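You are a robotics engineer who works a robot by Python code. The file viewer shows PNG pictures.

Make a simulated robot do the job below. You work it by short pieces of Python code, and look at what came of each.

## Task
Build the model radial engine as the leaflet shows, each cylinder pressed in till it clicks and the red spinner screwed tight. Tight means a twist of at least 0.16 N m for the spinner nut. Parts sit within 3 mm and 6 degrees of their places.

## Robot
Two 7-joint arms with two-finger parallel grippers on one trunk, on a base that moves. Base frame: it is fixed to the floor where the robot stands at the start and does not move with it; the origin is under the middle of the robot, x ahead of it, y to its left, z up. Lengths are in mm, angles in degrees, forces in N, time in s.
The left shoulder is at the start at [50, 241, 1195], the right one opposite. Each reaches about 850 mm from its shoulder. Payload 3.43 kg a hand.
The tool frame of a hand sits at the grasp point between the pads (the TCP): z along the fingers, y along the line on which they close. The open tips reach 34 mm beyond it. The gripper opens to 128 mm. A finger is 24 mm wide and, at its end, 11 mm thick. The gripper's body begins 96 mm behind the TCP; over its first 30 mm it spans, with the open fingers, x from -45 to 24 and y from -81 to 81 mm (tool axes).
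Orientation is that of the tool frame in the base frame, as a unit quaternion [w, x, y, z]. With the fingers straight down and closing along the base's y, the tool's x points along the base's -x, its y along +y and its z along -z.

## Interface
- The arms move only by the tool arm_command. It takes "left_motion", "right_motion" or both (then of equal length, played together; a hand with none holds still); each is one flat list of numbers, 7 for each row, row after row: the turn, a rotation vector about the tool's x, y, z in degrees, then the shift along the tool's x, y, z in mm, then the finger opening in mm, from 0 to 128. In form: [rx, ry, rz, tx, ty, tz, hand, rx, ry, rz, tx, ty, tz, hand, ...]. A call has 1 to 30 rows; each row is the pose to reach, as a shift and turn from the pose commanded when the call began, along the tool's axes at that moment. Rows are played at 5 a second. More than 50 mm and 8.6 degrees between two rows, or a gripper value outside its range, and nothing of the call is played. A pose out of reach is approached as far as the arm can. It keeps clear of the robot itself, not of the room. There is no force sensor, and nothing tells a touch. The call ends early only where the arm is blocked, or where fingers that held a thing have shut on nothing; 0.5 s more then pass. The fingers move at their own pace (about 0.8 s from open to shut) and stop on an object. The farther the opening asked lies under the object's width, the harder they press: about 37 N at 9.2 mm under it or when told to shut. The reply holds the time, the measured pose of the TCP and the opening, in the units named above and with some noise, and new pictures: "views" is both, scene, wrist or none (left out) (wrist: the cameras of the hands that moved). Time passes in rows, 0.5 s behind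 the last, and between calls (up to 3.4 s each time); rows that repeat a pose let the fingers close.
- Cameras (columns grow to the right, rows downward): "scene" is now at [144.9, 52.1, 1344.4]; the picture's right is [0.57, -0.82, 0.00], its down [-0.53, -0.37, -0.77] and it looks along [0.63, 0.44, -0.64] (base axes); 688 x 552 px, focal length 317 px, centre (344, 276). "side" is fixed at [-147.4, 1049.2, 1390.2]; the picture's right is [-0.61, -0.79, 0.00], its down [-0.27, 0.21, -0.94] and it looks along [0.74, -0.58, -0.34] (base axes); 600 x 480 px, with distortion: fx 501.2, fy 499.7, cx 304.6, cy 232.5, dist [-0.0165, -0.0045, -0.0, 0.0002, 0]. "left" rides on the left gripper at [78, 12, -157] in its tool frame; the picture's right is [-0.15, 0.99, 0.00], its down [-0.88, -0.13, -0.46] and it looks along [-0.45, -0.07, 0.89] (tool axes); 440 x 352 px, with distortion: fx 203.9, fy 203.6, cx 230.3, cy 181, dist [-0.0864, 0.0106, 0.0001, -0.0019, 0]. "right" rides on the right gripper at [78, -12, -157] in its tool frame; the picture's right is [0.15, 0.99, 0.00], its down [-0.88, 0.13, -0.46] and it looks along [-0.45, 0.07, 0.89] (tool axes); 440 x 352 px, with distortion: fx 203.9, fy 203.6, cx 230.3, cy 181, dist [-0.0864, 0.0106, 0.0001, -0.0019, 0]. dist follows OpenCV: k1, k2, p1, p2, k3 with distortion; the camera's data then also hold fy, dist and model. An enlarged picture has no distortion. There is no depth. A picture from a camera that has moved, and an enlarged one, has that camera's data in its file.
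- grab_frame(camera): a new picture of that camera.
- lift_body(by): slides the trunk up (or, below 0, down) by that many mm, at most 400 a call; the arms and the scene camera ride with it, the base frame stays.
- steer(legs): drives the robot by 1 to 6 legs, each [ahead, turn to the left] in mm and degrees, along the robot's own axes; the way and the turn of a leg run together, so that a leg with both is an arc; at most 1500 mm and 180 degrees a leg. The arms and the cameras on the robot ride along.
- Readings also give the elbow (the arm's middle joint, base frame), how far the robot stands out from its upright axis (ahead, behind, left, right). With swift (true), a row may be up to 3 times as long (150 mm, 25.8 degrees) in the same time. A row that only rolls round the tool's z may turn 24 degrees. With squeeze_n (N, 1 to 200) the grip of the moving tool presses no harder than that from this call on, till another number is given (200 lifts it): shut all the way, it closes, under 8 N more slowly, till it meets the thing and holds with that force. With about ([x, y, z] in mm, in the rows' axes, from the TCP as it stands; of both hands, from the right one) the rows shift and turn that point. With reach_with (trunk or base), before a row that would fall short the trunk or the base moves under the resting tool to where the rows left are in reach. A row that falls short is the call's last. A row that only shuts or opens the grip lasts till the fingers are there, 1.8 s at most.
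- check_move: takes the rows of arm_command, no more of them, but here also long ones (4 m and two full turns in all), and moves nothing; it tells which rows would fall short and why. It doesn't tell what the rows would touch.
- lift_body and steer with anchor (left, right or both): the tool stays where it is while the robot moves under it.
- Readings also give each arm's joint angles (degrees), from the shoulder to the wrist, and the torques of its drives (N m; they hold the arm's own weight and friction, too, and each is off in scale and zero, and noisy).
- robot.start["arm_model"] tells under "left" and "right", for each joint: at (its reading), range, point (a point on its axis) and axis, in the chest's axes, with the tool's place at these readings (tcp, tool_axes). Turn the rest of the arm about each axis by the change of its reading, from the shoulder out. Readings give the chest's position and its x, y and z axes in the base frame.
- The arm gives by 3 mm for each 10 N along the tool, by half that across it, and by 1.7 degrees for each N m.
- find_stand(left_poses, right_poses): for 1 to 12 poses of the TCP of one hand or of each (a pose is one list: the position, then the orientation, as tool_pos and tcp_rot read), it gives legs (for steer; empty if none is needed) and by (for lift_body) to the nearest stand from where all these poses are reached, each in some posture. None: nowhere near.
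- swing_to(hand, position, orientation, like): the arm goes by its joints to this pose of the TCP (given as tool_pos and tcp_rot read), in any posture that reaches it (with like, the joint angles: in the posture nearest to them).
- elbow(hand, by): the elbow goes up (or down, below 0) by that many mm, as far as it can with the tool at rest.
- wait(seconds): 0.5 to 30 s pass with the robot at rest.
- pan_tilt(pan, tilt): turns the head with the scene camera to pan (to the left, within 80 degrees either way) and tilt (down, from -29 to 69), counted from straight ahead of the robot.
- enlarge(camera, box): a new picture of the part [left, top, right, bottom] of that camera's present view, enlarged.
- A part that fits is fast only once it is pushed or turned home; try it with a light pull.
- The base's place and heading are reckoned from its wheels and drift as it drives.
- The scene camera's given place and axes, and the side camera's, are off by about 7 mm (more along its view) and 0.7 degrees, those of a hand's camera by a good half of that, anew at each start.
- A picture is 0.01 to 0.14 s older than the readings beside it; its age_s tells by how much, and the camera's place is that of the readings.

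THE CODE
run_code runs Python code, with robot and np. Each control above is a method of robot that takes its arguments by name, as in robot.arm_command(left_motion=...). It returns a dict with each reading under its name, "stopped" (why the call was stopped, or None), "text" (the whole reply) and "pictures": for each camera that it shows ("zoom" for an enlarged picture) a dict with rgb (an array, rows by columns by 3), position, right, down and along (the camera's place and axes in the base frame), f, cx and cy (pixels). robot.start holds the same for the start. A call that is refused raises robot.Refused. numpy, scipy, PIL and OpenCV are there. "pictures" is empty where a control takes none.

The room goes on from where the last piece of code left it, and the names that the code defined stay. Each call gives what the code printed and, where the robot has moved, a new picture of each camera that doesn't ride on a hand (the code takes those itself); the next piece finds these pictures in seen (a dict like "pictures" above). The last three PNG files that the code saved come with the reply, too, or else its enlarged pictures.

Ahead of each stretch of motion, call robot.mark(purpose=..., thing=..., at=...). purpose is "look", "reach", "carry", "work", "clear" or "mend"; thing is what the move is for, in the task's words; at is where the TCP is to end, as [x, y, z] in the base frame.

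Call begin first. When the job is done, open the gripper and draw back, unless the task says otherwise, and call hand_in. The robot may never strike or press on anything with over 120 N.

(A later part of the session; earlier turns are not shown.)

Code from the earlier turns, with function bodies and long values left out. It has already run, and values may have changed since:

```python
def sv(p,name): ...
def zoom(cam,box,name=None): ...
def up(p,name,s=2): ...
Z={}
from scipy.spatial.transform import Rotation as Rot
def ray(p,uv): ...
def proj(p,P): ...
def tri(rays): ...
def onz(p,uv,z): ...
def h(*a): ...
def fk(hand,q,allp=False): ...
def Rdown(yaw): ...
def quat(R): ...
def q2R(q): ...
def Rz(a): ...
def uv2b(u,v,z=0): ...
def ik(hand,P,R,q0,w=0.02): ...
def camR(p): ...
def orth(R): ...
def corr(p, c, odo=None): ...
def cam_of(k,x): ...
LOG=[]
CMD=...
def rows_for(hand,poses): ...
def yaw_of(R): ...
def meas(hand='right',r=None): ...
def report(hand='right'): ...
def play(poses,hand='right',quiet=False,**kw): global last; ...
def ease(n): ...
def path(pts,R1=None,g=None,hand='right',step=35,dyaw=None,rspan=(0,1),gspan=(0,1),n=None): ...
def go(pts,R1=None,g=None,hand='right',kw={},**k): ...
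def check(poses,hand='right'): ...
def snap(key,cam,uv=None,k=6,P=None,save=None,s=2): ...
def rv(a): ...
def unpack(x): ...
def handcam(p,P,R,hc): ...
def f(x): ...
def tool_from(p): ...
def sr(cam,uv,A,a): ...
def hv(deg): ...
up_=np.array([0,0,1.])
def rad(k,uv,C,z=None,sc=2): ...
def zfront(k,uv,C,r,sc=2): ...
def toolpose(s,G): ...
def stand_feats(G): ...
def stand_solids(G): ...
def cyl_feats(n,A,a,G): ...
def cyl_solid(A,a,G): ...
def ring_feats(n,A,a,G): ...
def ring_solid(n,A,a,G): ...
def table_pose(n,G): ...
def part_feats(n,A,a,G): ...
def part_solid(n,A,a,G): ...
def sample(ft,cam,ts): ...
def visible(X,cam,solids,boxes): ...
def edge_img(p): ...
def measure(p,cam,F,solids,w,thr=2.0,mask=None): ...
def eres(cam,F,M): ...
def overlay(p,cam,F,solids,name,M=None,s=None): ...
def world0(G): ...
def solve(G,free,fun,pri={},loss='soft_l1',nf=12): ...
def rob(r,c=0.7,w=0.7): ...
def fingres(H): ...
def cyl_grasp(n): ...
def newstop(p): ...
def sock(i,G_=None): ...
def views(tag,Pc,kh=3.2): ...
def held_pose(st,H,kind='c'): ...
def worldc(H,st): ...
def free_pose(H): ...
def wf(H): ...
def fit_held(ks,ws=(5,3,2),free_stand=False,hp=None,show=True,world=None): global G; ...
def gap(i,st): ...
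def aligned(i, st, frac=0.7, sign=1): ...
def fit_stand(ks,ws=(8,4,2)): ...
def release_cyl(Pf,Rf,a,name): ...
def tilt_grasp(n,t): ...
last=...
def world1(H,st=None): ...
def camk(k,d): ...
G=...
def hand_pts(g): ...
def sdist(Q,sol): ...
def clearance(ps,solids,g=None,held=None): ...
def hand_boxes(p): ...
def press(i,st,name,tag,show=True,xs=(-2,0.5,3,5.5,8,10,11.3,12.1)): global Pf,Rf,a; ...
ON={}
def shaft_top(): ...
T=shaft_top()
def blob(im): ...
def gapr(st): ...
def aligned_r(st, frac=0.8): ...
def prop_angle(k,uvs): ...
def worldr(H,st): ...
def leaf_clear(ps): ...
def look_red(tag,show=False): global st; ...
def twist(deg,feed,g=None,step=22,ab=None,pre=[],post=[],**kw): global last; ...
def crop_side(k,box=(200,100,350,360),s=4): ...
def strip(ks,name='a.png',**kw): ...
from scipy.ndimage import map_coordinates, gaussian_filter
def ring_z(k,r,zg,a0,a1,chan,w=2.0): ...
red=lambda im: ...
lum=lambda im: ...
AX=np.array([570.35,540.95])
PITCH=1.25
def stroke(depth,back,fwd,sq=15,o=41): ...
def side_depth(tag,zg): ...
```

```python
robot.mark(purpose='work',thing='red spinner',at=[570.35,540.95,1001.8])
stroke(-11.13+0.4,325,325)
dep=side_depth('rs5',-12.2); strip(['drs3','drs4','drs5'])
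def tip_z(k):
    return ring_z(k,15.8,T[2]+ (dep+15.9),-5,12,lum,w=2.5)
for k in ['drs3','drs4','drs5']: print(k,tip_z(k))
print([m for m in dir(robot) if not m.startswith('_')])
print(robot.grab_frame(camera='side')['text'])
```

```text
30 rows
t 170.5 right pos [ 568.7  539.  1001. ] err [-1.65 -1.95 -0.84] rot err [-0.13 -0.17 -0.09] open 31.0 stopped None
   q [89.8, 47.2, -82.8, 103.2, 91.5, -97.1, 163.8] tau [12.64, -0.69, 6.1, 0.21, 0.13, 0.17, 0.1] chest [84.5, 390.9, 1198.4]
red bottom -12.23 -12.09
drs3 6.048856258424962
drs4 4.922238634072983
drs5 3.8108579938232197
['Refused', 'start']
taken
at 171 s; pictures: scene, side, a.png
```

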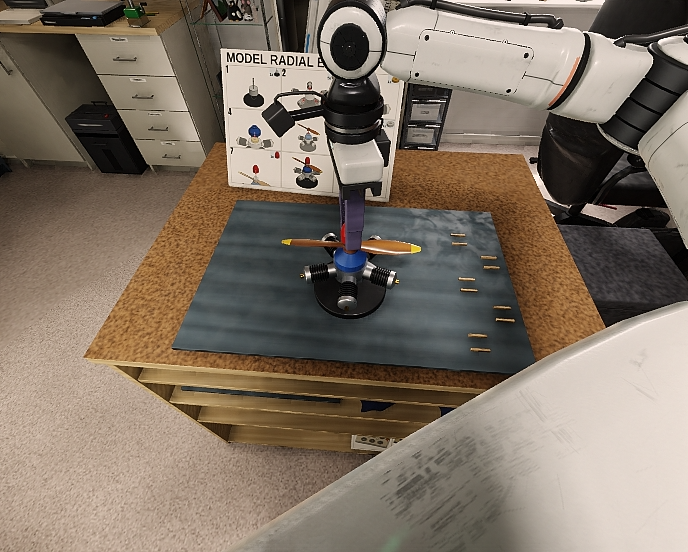

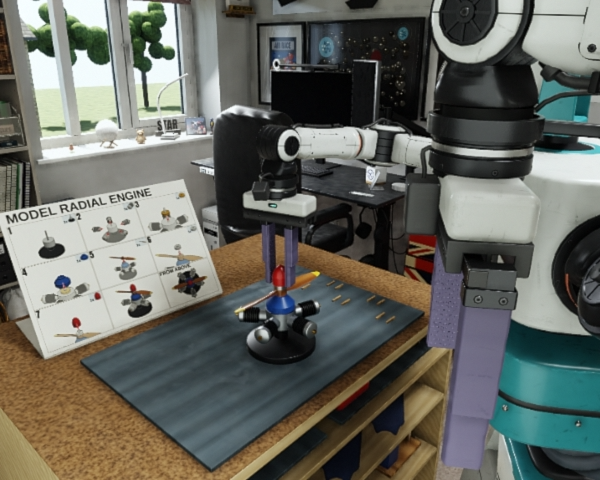

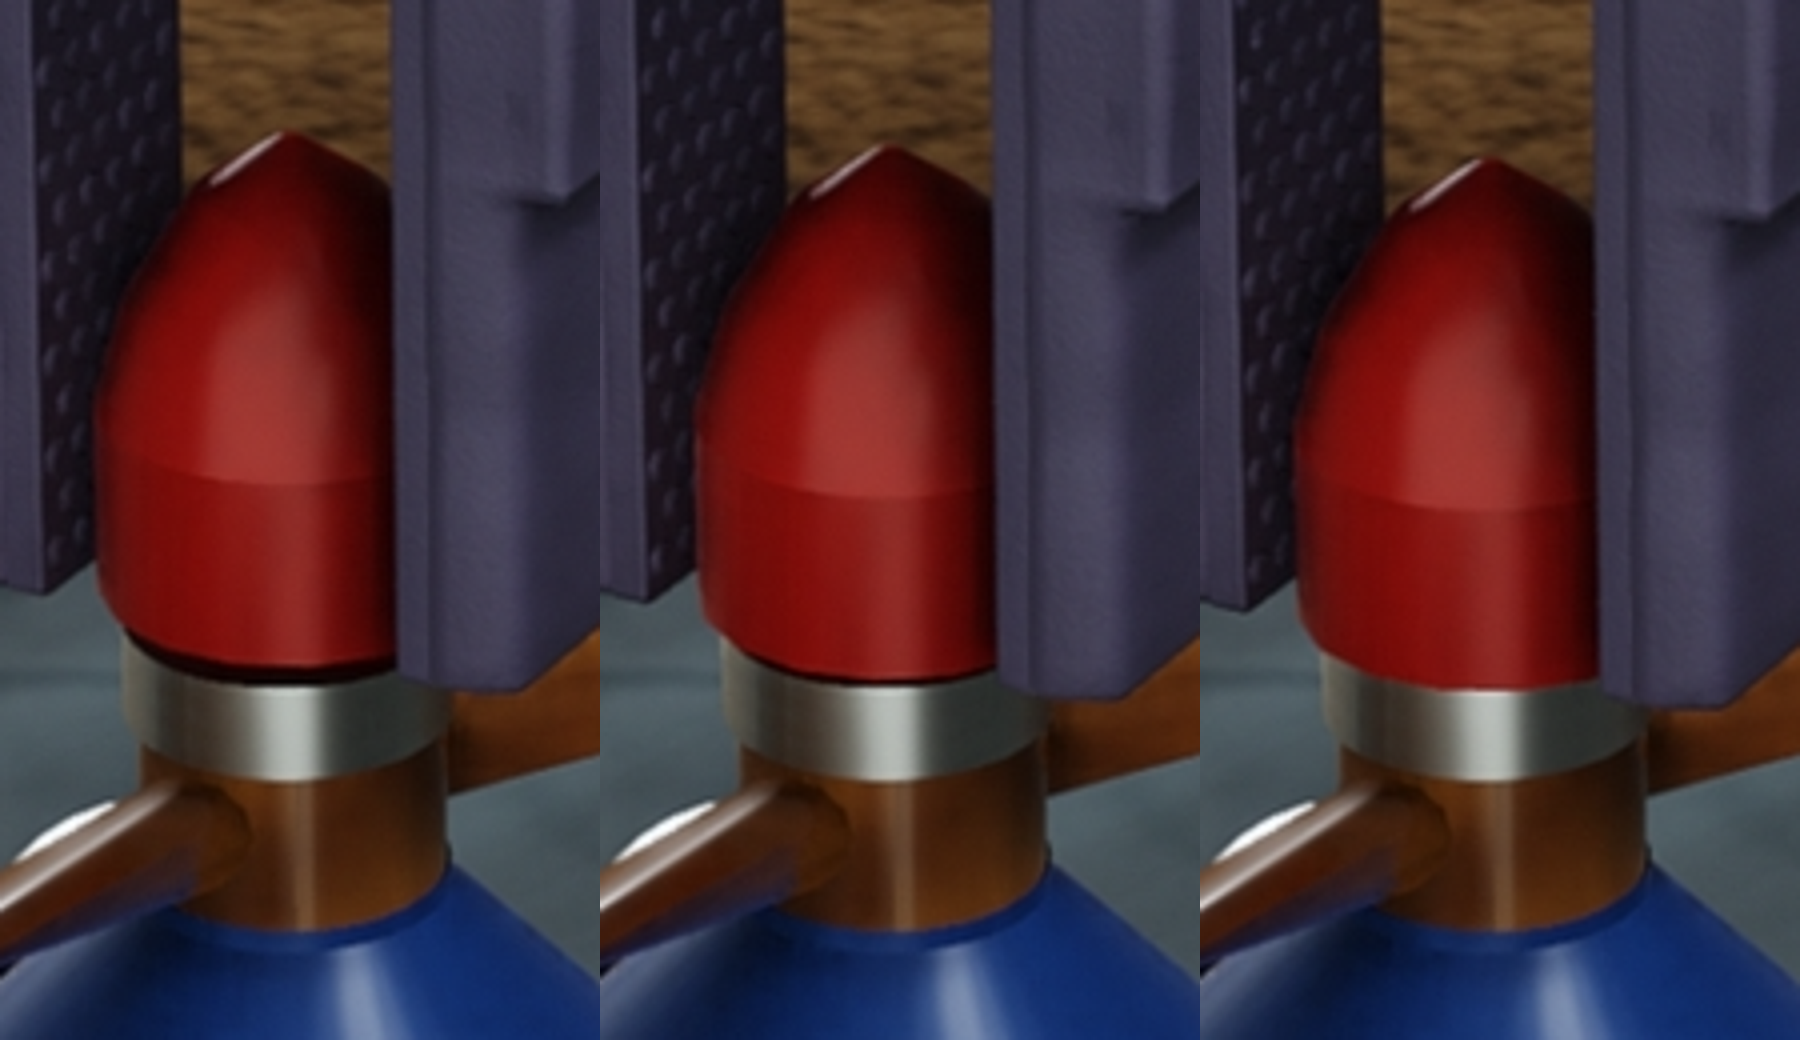

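```python
def marks(k):
    im=np.asarray(Z[k]['rgb']).astype(float); y=np.clip(np.minimum(im[...,0],im[...,1])-im[...,2]-90,0,None); out=[]
    for (l,t,r_,b) in [(420,150,560,250),(0,380,110,420),(0,430,30,455)]:
        w=y[t:b,l:r_]; yy,xx=np.mgrid[t:b,l:r_]; out+= [(w*xx).sum()/(w.sum()+1e-9),(w*yy).sum()/(w.sum()+1e-9)]
    return np.array(out)
M0=marks('drs5'); print(M0, marks('drs4')-M0, marks('drs0')-M0)
def watch(tag):
    k='d'+tag; snap(k,'side',P=T-[0,0,5],k=6)
    z=ring_z(k,15.8,T[2]+3.4,-5,12,lum,w=2); m=marks(k)-M0
    print('  ring',round(z,3),'=> turned',round((3.81-z)/1.25*360),'marks',m); return z,m
robot.mark(purpose='work',thing='red spinner',at=[570.35,540.95,1001.3])
stroke(-12.25+0.4,325,115); TURN=115
z,m=watch('t115')
while TURN<175 and last['right_joint torques'][-1]<0.2 and np.abs(m[:2]).max()<2 and not last['stopped']:
    P,R,_=CMD['right']; play([(P-up_*PITCH*15/360,R@Rz(15),0)]); TURN+=15; print(TURN)
    z,m=watch('t%d'%TURN)
up(Z['dt%d'%TURN],'a.png',2)
```

```text
[486.88 193.22  43.16 412.79  11.86 436.75] [ 0.03 -0.04 -0.17  0.07  0.04 -0.1 ] [ 0.25 -0.13  0.36 -0.06  0.46 -0.06]
21 rows
t 176.8 right pos [ 569.7  540.3 1000.5] err [-0.65 -0.65 -0.95] rot err [-0.26 -0.28 -0.02] open 31.2 stopped None
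   q [88.9, 47.0, -81.5, 103.1, 90.9, -98.0, -46.2] tau [13.28, -2.29, 6.38, -0.47, 0.16, 0.51, 0.05] chest [84.6, 391.0, 1198.0]
  ring 3.38 => turned 124 marks [ 0.09  0.02 -0.21  0.09 -0.06 -0.03]
t 177.3 right pos [ 569.7  540.1 1000.5] err [-0.65 -0.85 -0.9 ] rot err [ 0.03 -0.13  0.31] open 31.2 stopped None
   q [88.5, 47.1, -81.0, 103.1, 90.9, -98.1, -31.6] tau [12.96, -2.15, 6.78, 0.12, -0.01, 0.82, 0.24] chest [84.6, 391.1, 1198.0]
130
  ring 3.349 => turned 133 marks [ 0.04  0.03 -0.16  0.06 -0.06  0.03]
at 177 s; pictures: scene, side, a.png
```

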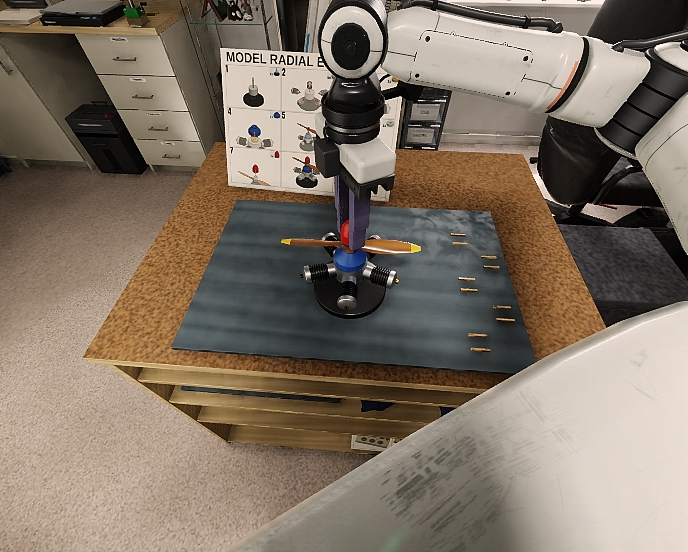

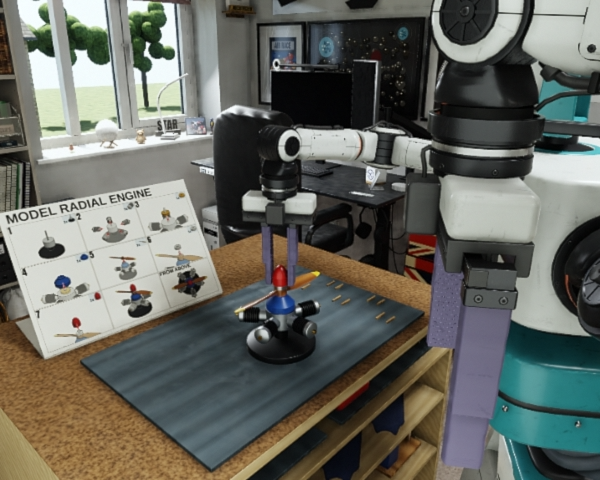

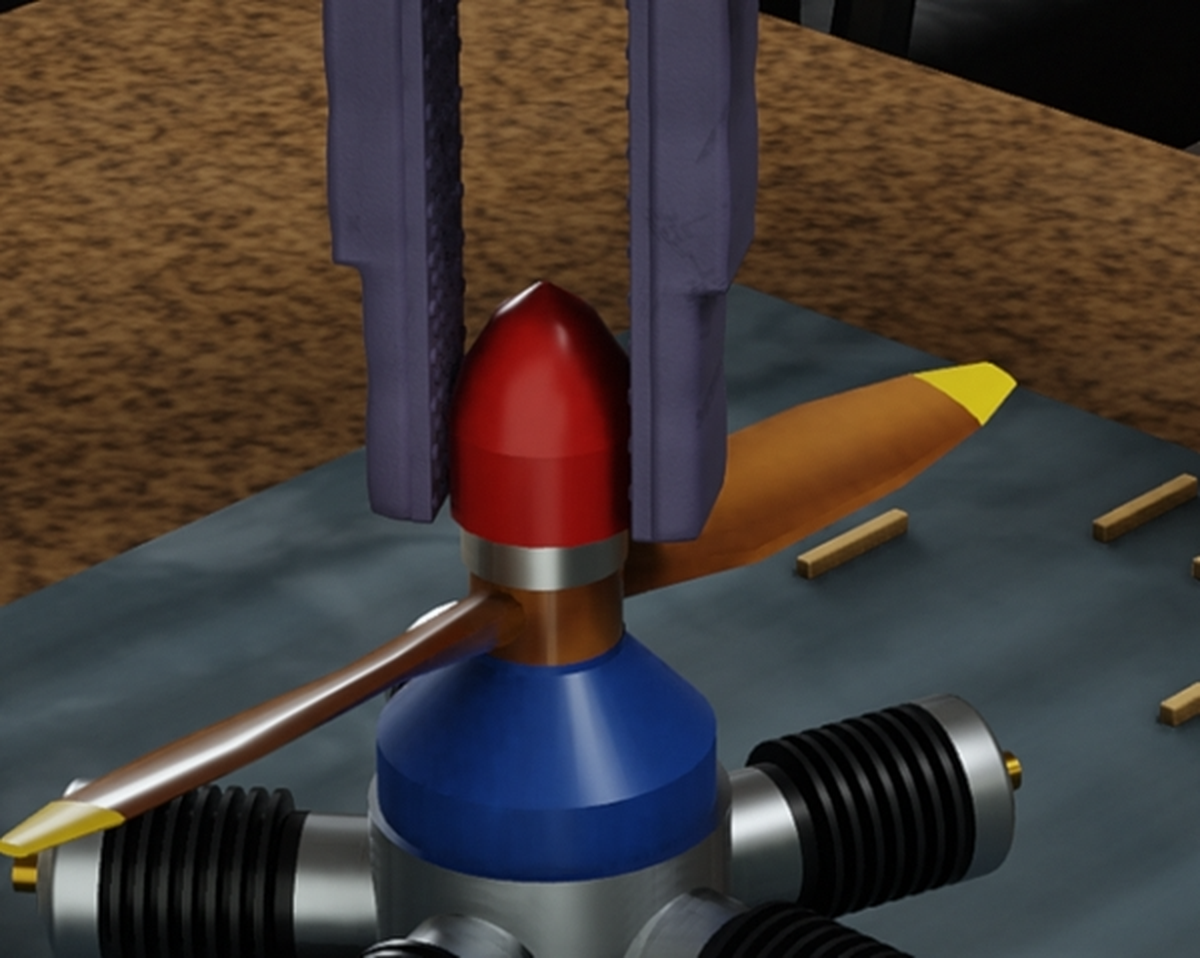

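```python
base=[r_['right_joint torques'][-1] for h_,c_,r_ in LOG if 'right_joint torques' in r_ and abs(c_[1][2,2]+1)<1e-3][-26:-1]
print(base,np.mean(base),np.std(base))
def rd(n=2):
    out=[]
    for i in range(n):
        r=robot.wait(seconds=0.5); P,R=meas('right',r)
        out.append((r['right_joint torques'][-1],np.degrees(Rot.from_matrix(R@CMD['right'][1].T).as_rotvec())[2],r['right_joint angles'][-1]))
    print(np.array(out)); return out
o=rd(2)
```

```text
Traceback (most recent call last):
  File "code74", line 1, in <module>
    base=[r_['right_joint torques'][-1] for h_,c_,r_ in LOG if 'right_joint torques' in r_ and abs(c_[1][2,2]+1)<1e-3][-26:-1]
                                                                                                   ~~^^^
TypeError: 'NoneType' object is not subscriptable
at 177 s; pictures: none, as the robot has not moved
```

```python
base=[r_['right_joint torques'][-1] for h_,c_,r_ in LOG[-26:-1] if 'right_joint torques' in r_]
print(base,np.mean(base),np.std(base))
def rd(n=2):
    out=[]
    for i in range(n):
        r=robot.wait(seconds=0.5); P,R=meas('right',r)
        out.append((r['right_joint torques'][-1],np.degrees(Rot.from_matrix(R@CMD['right'][1].T).as_rotvec())[2],r['right_joint angles'][-1]))
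    print(np.array(out)); return out
o=rd(2)
```

```text
[0.02, 0.03, 0.05, 0.06, 0.04, 0.11, 0.01, 0.08, 0.05, 0.04, 0.06, 0.03, 0.05, 0.06, 0.06, 0.08, 0.07, 0.04, 0.02, 0.15, 0.13, 0.04, 0.0, 0.1, 0.05] 0.0572 0.035159067109353175
[[  0.22   0.2  -31.6 ]
 [  0.19   0.2  -31.6 ]]
at 178 s; pictures: scene, side
```

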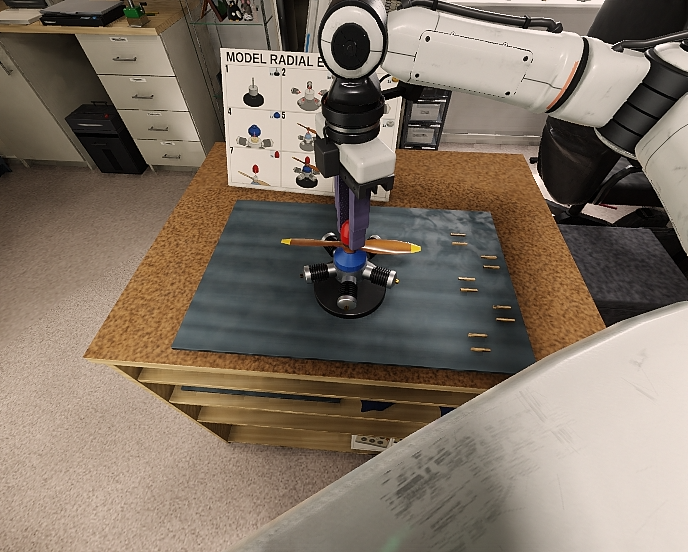

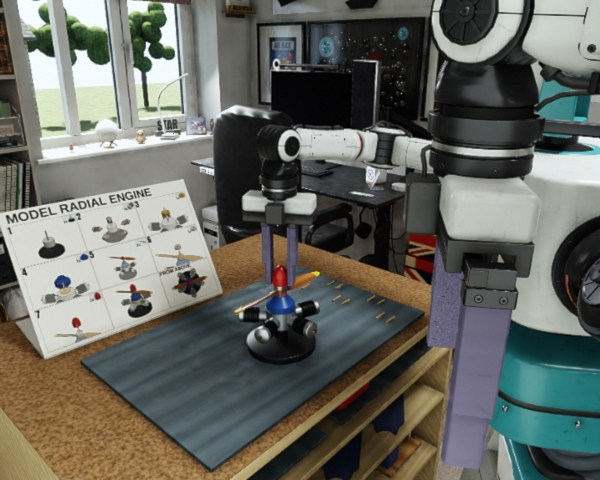

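```python
P,R,_=CMD['right']; play([(P,R@Rz(2),0),(P-up_*0.02,R@Rz(5),0),(P-up_*0.03,R@Rz(8),0)],squeeze_n=20); TURN+=8
z,m=watch('t%d'%TURN); o=rd(2)
```

```text
t 179.1 right pos [ 569.6  540.2 1000.4] err [-0.75 -0.75 -0.97] rot err [-0.38 -0.16  0.36] open 31.5 stopped None
   q [89.9, 47.1, -82.6, 103.0, 91.6, -97.5, -23.7] tau [12.53, -2.21, 6.62, -0.52, 0.06, 0.62, 0.37] chest [83.6, 391.0, 1197.3]
  ring 3.319 => turned 141 marks [ 0.02  0.09 -0.37  0.09 -0.12 -0.02]
[[  0.34   0.36 -23.7 ]
 [  0.35   0.36 -23.6 ]]
at 180 s; pictures: scene, side, 462_zoom.png
```

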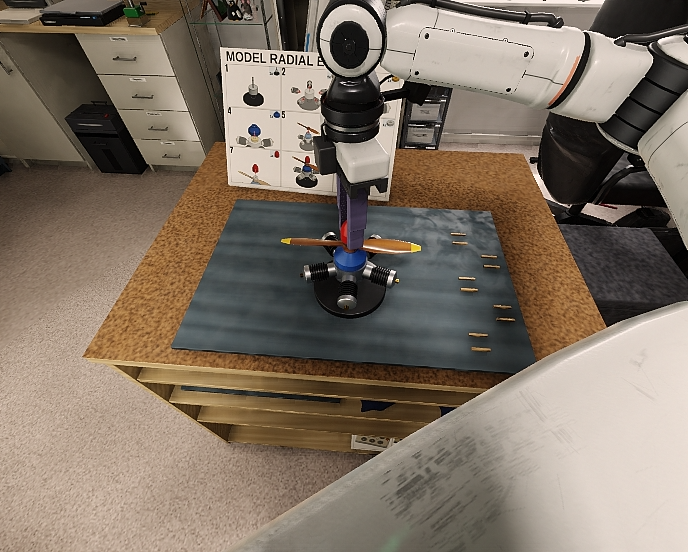

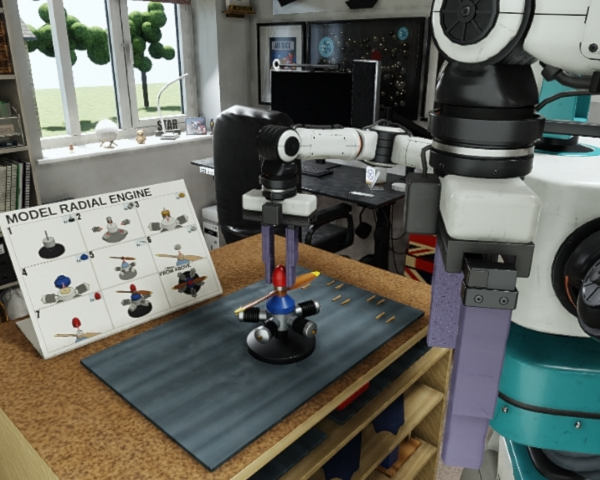

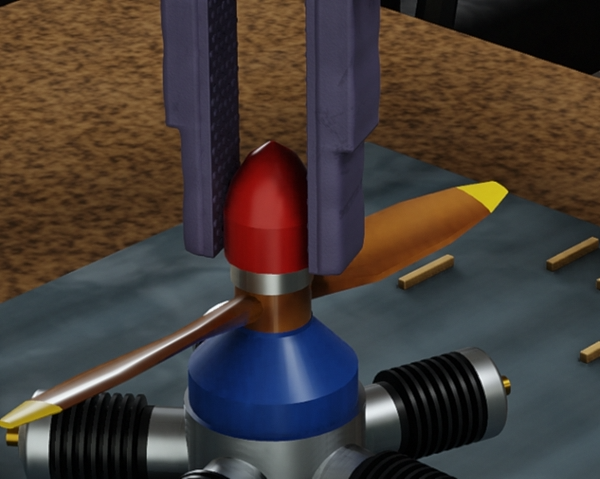

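```python
P,R,_=CMD['right']; end=np.array([565,440,1115.])
CMD['right'][2]=60
ps=path([P+up_*30,P+up_*62,end],g=80,step=28)
CMD['right'][2]=0
ps=[(P,R,60)]+ps
for p in ps: print(p[0],round(p[2]))
t=robot.check_move(right_motion=rows_for('right',ps))['text']; print(t)
```

```text
[ 570.35  540.95 1001.37] 60
[ 570.35  540.95 1010.92] 61
[ 570.35  540.95 1039.43] 64
[ 570.31  540.18 1069.43] 68
[ 569.5   524.87 1090.53] 72
[ 567.78  492.52 1106.86] 76
[ 565.78  454.71 1114.22] 79
[ 565.  440. 1115.] 80
every row is in reach
at 180 s; pictures: scene, side
```

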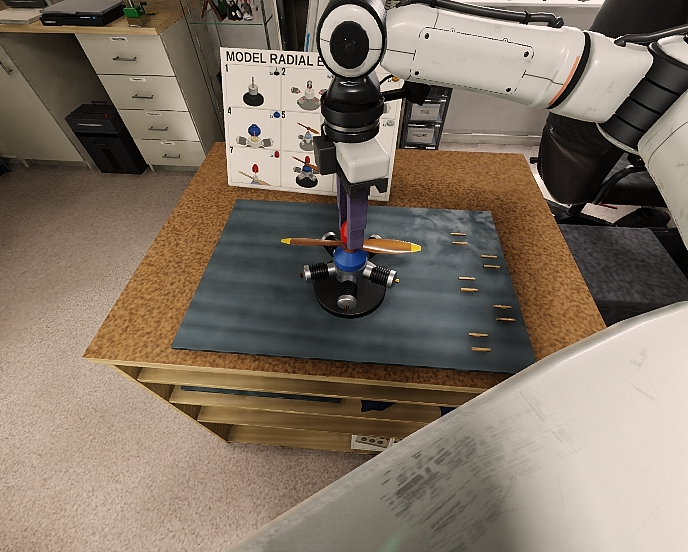

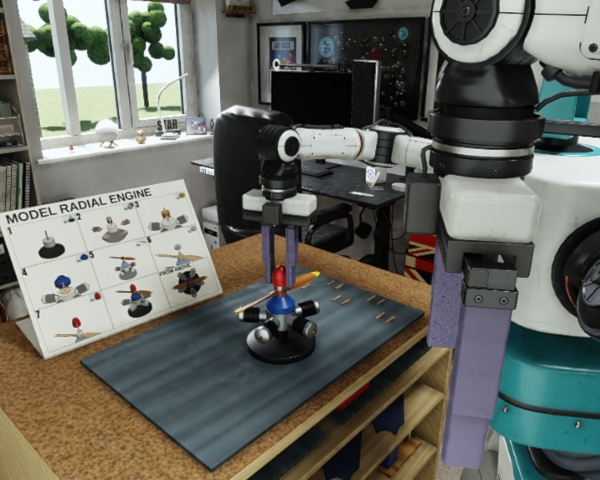

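```python
robot.mark(purpose='clear',thing='red spinner',at=[565,440,1115])
play(ps)
z,m=watch('end')
snap('fs','scene',P=T-[0,0,25],k=3.6); snap('fd','side',P=T-[0,0,50],k=4)
ON['red']=52
F,So=worldr(G,None)
overlay(Z['fs'],camk('fs',G),F,So,'a.png'); overlay(Z['fd'],camk('fd',G),F,So,'b.png')
p=robot.enlarge(camera='scene',box=[215,45,415,205])['pictures']['zoom']; up(p,'c.png',2)
```

```text
t 183.1 right pos [ 564.7  440.1 1114.8] err [-0.3  0.1 -0.2] rot err [ 0.07 -0.29 -0.15] open 79.1 stopped None
   q [107.0, 62.1, -80.6, 112.4, 107.4, -109.2, -25.2] tau [9.76, -3.48, 4.97, -1.95, 0.05, -0.03, -0.01] chest [84.4, 392.4, 1195.7]
  ring 3.327 => turned 139 marks [ 0.3   0.39 -0.4   0.04 -0.01 -0.02]
at 183 s; pictures: scene, side, a.png, b.png, c.png
```

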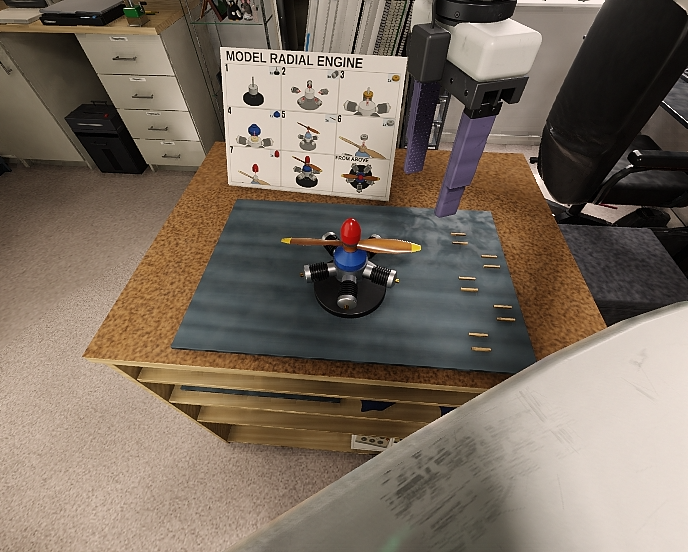

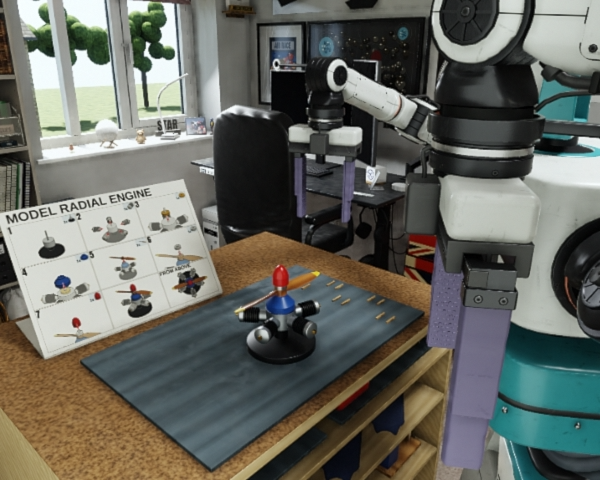

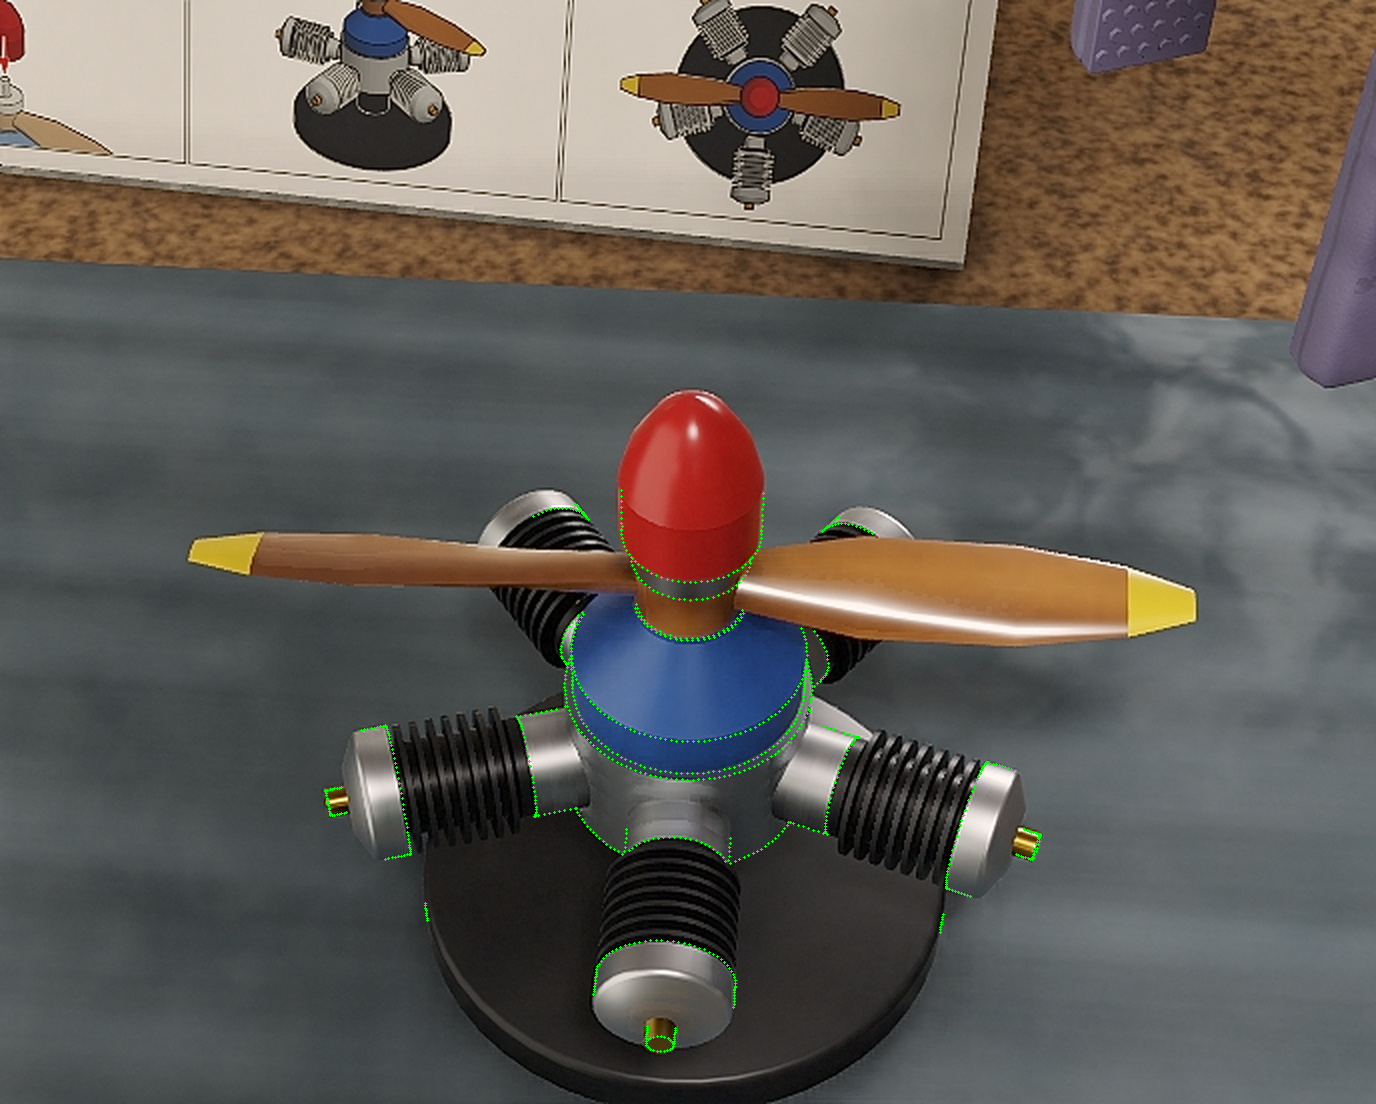

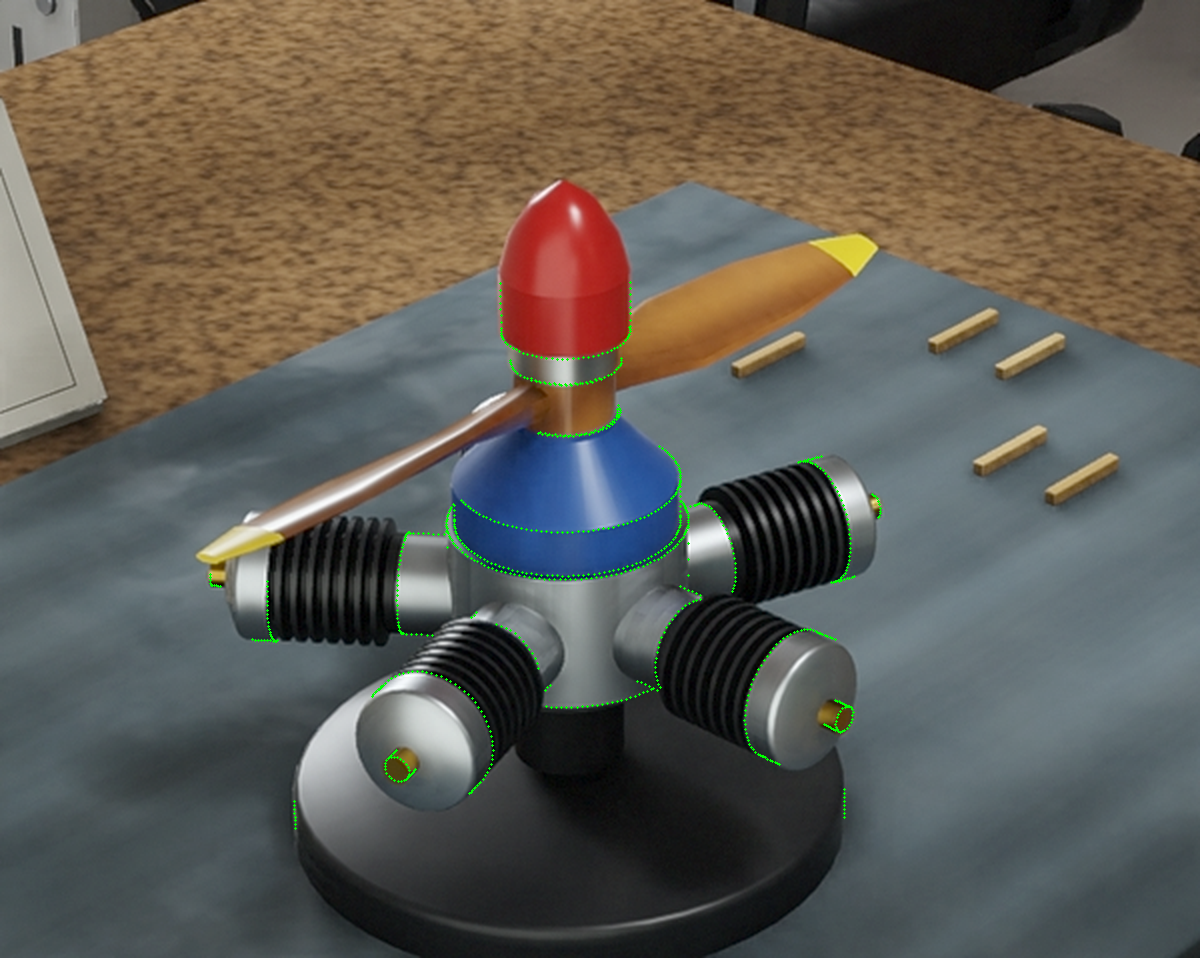

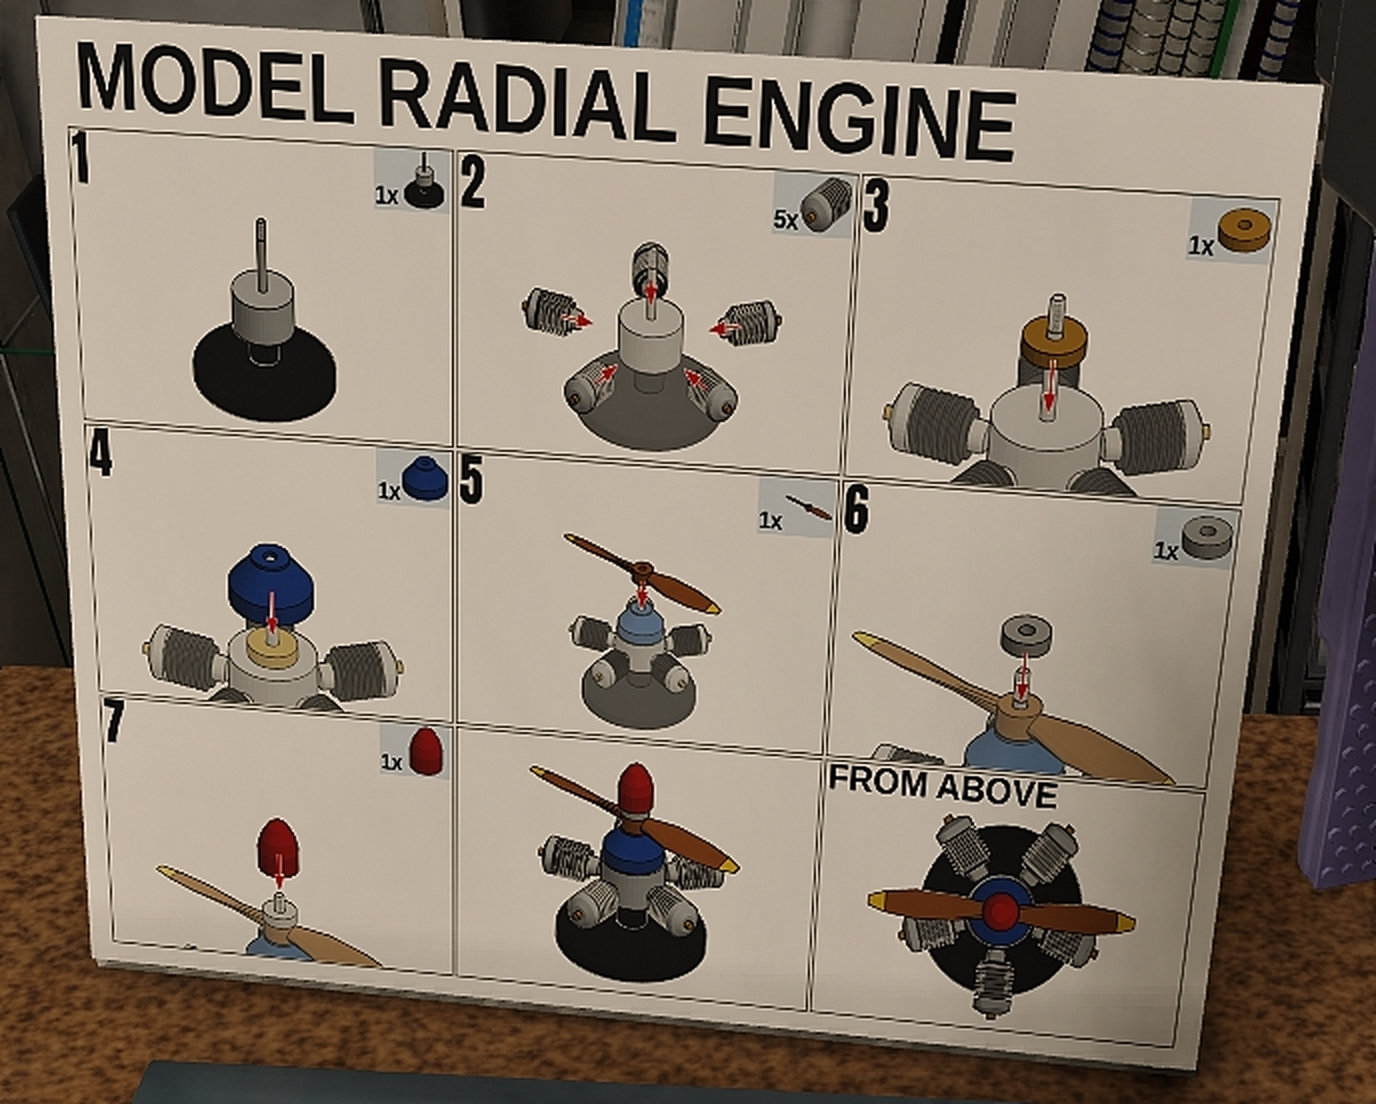

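```python
print(prop_angle('fs',[(191,551),(1196,607)]), 'target',G['stand'][2]+90)
p=robot.grab_frame(camera='right')['pictures']['right']; print(proj(p,T-[0,0,70]))
snap('fh','right',P=T-[0,0,70],k=2.6,save='a.png',s=3)
```

```text
(np.float64(280.4388989085465), np.float64(231.5441928942549), array([569.42, 541.85, 950.6 ])) target 280.35
[[193.98 165.71]]
at 183 s; pictures: a.png
```

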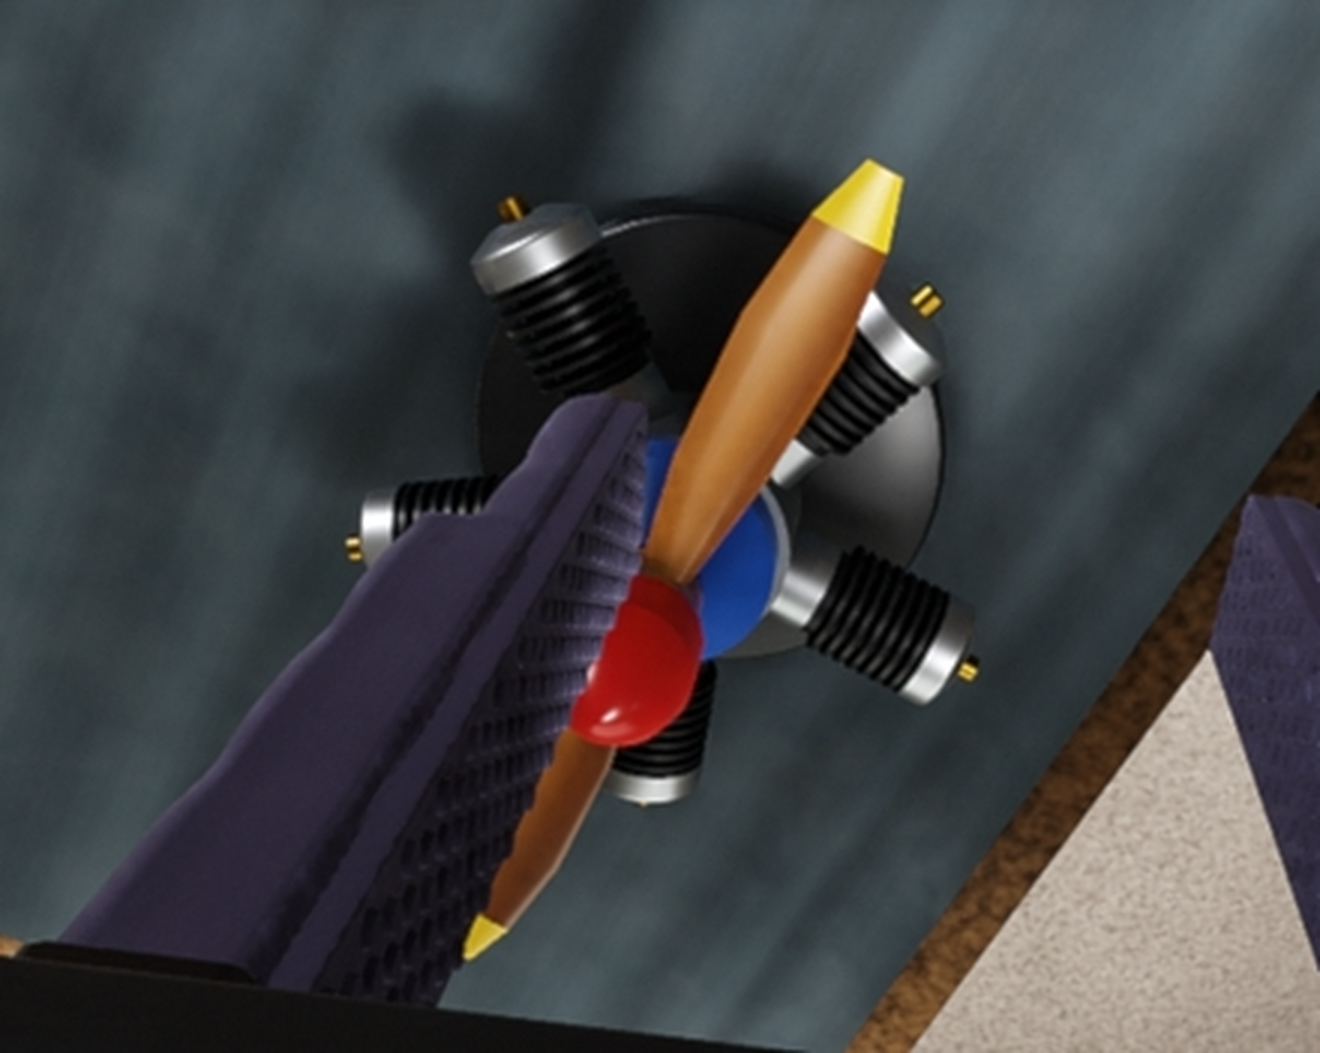

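Request:
hand_in()

```text
Handed in.
```

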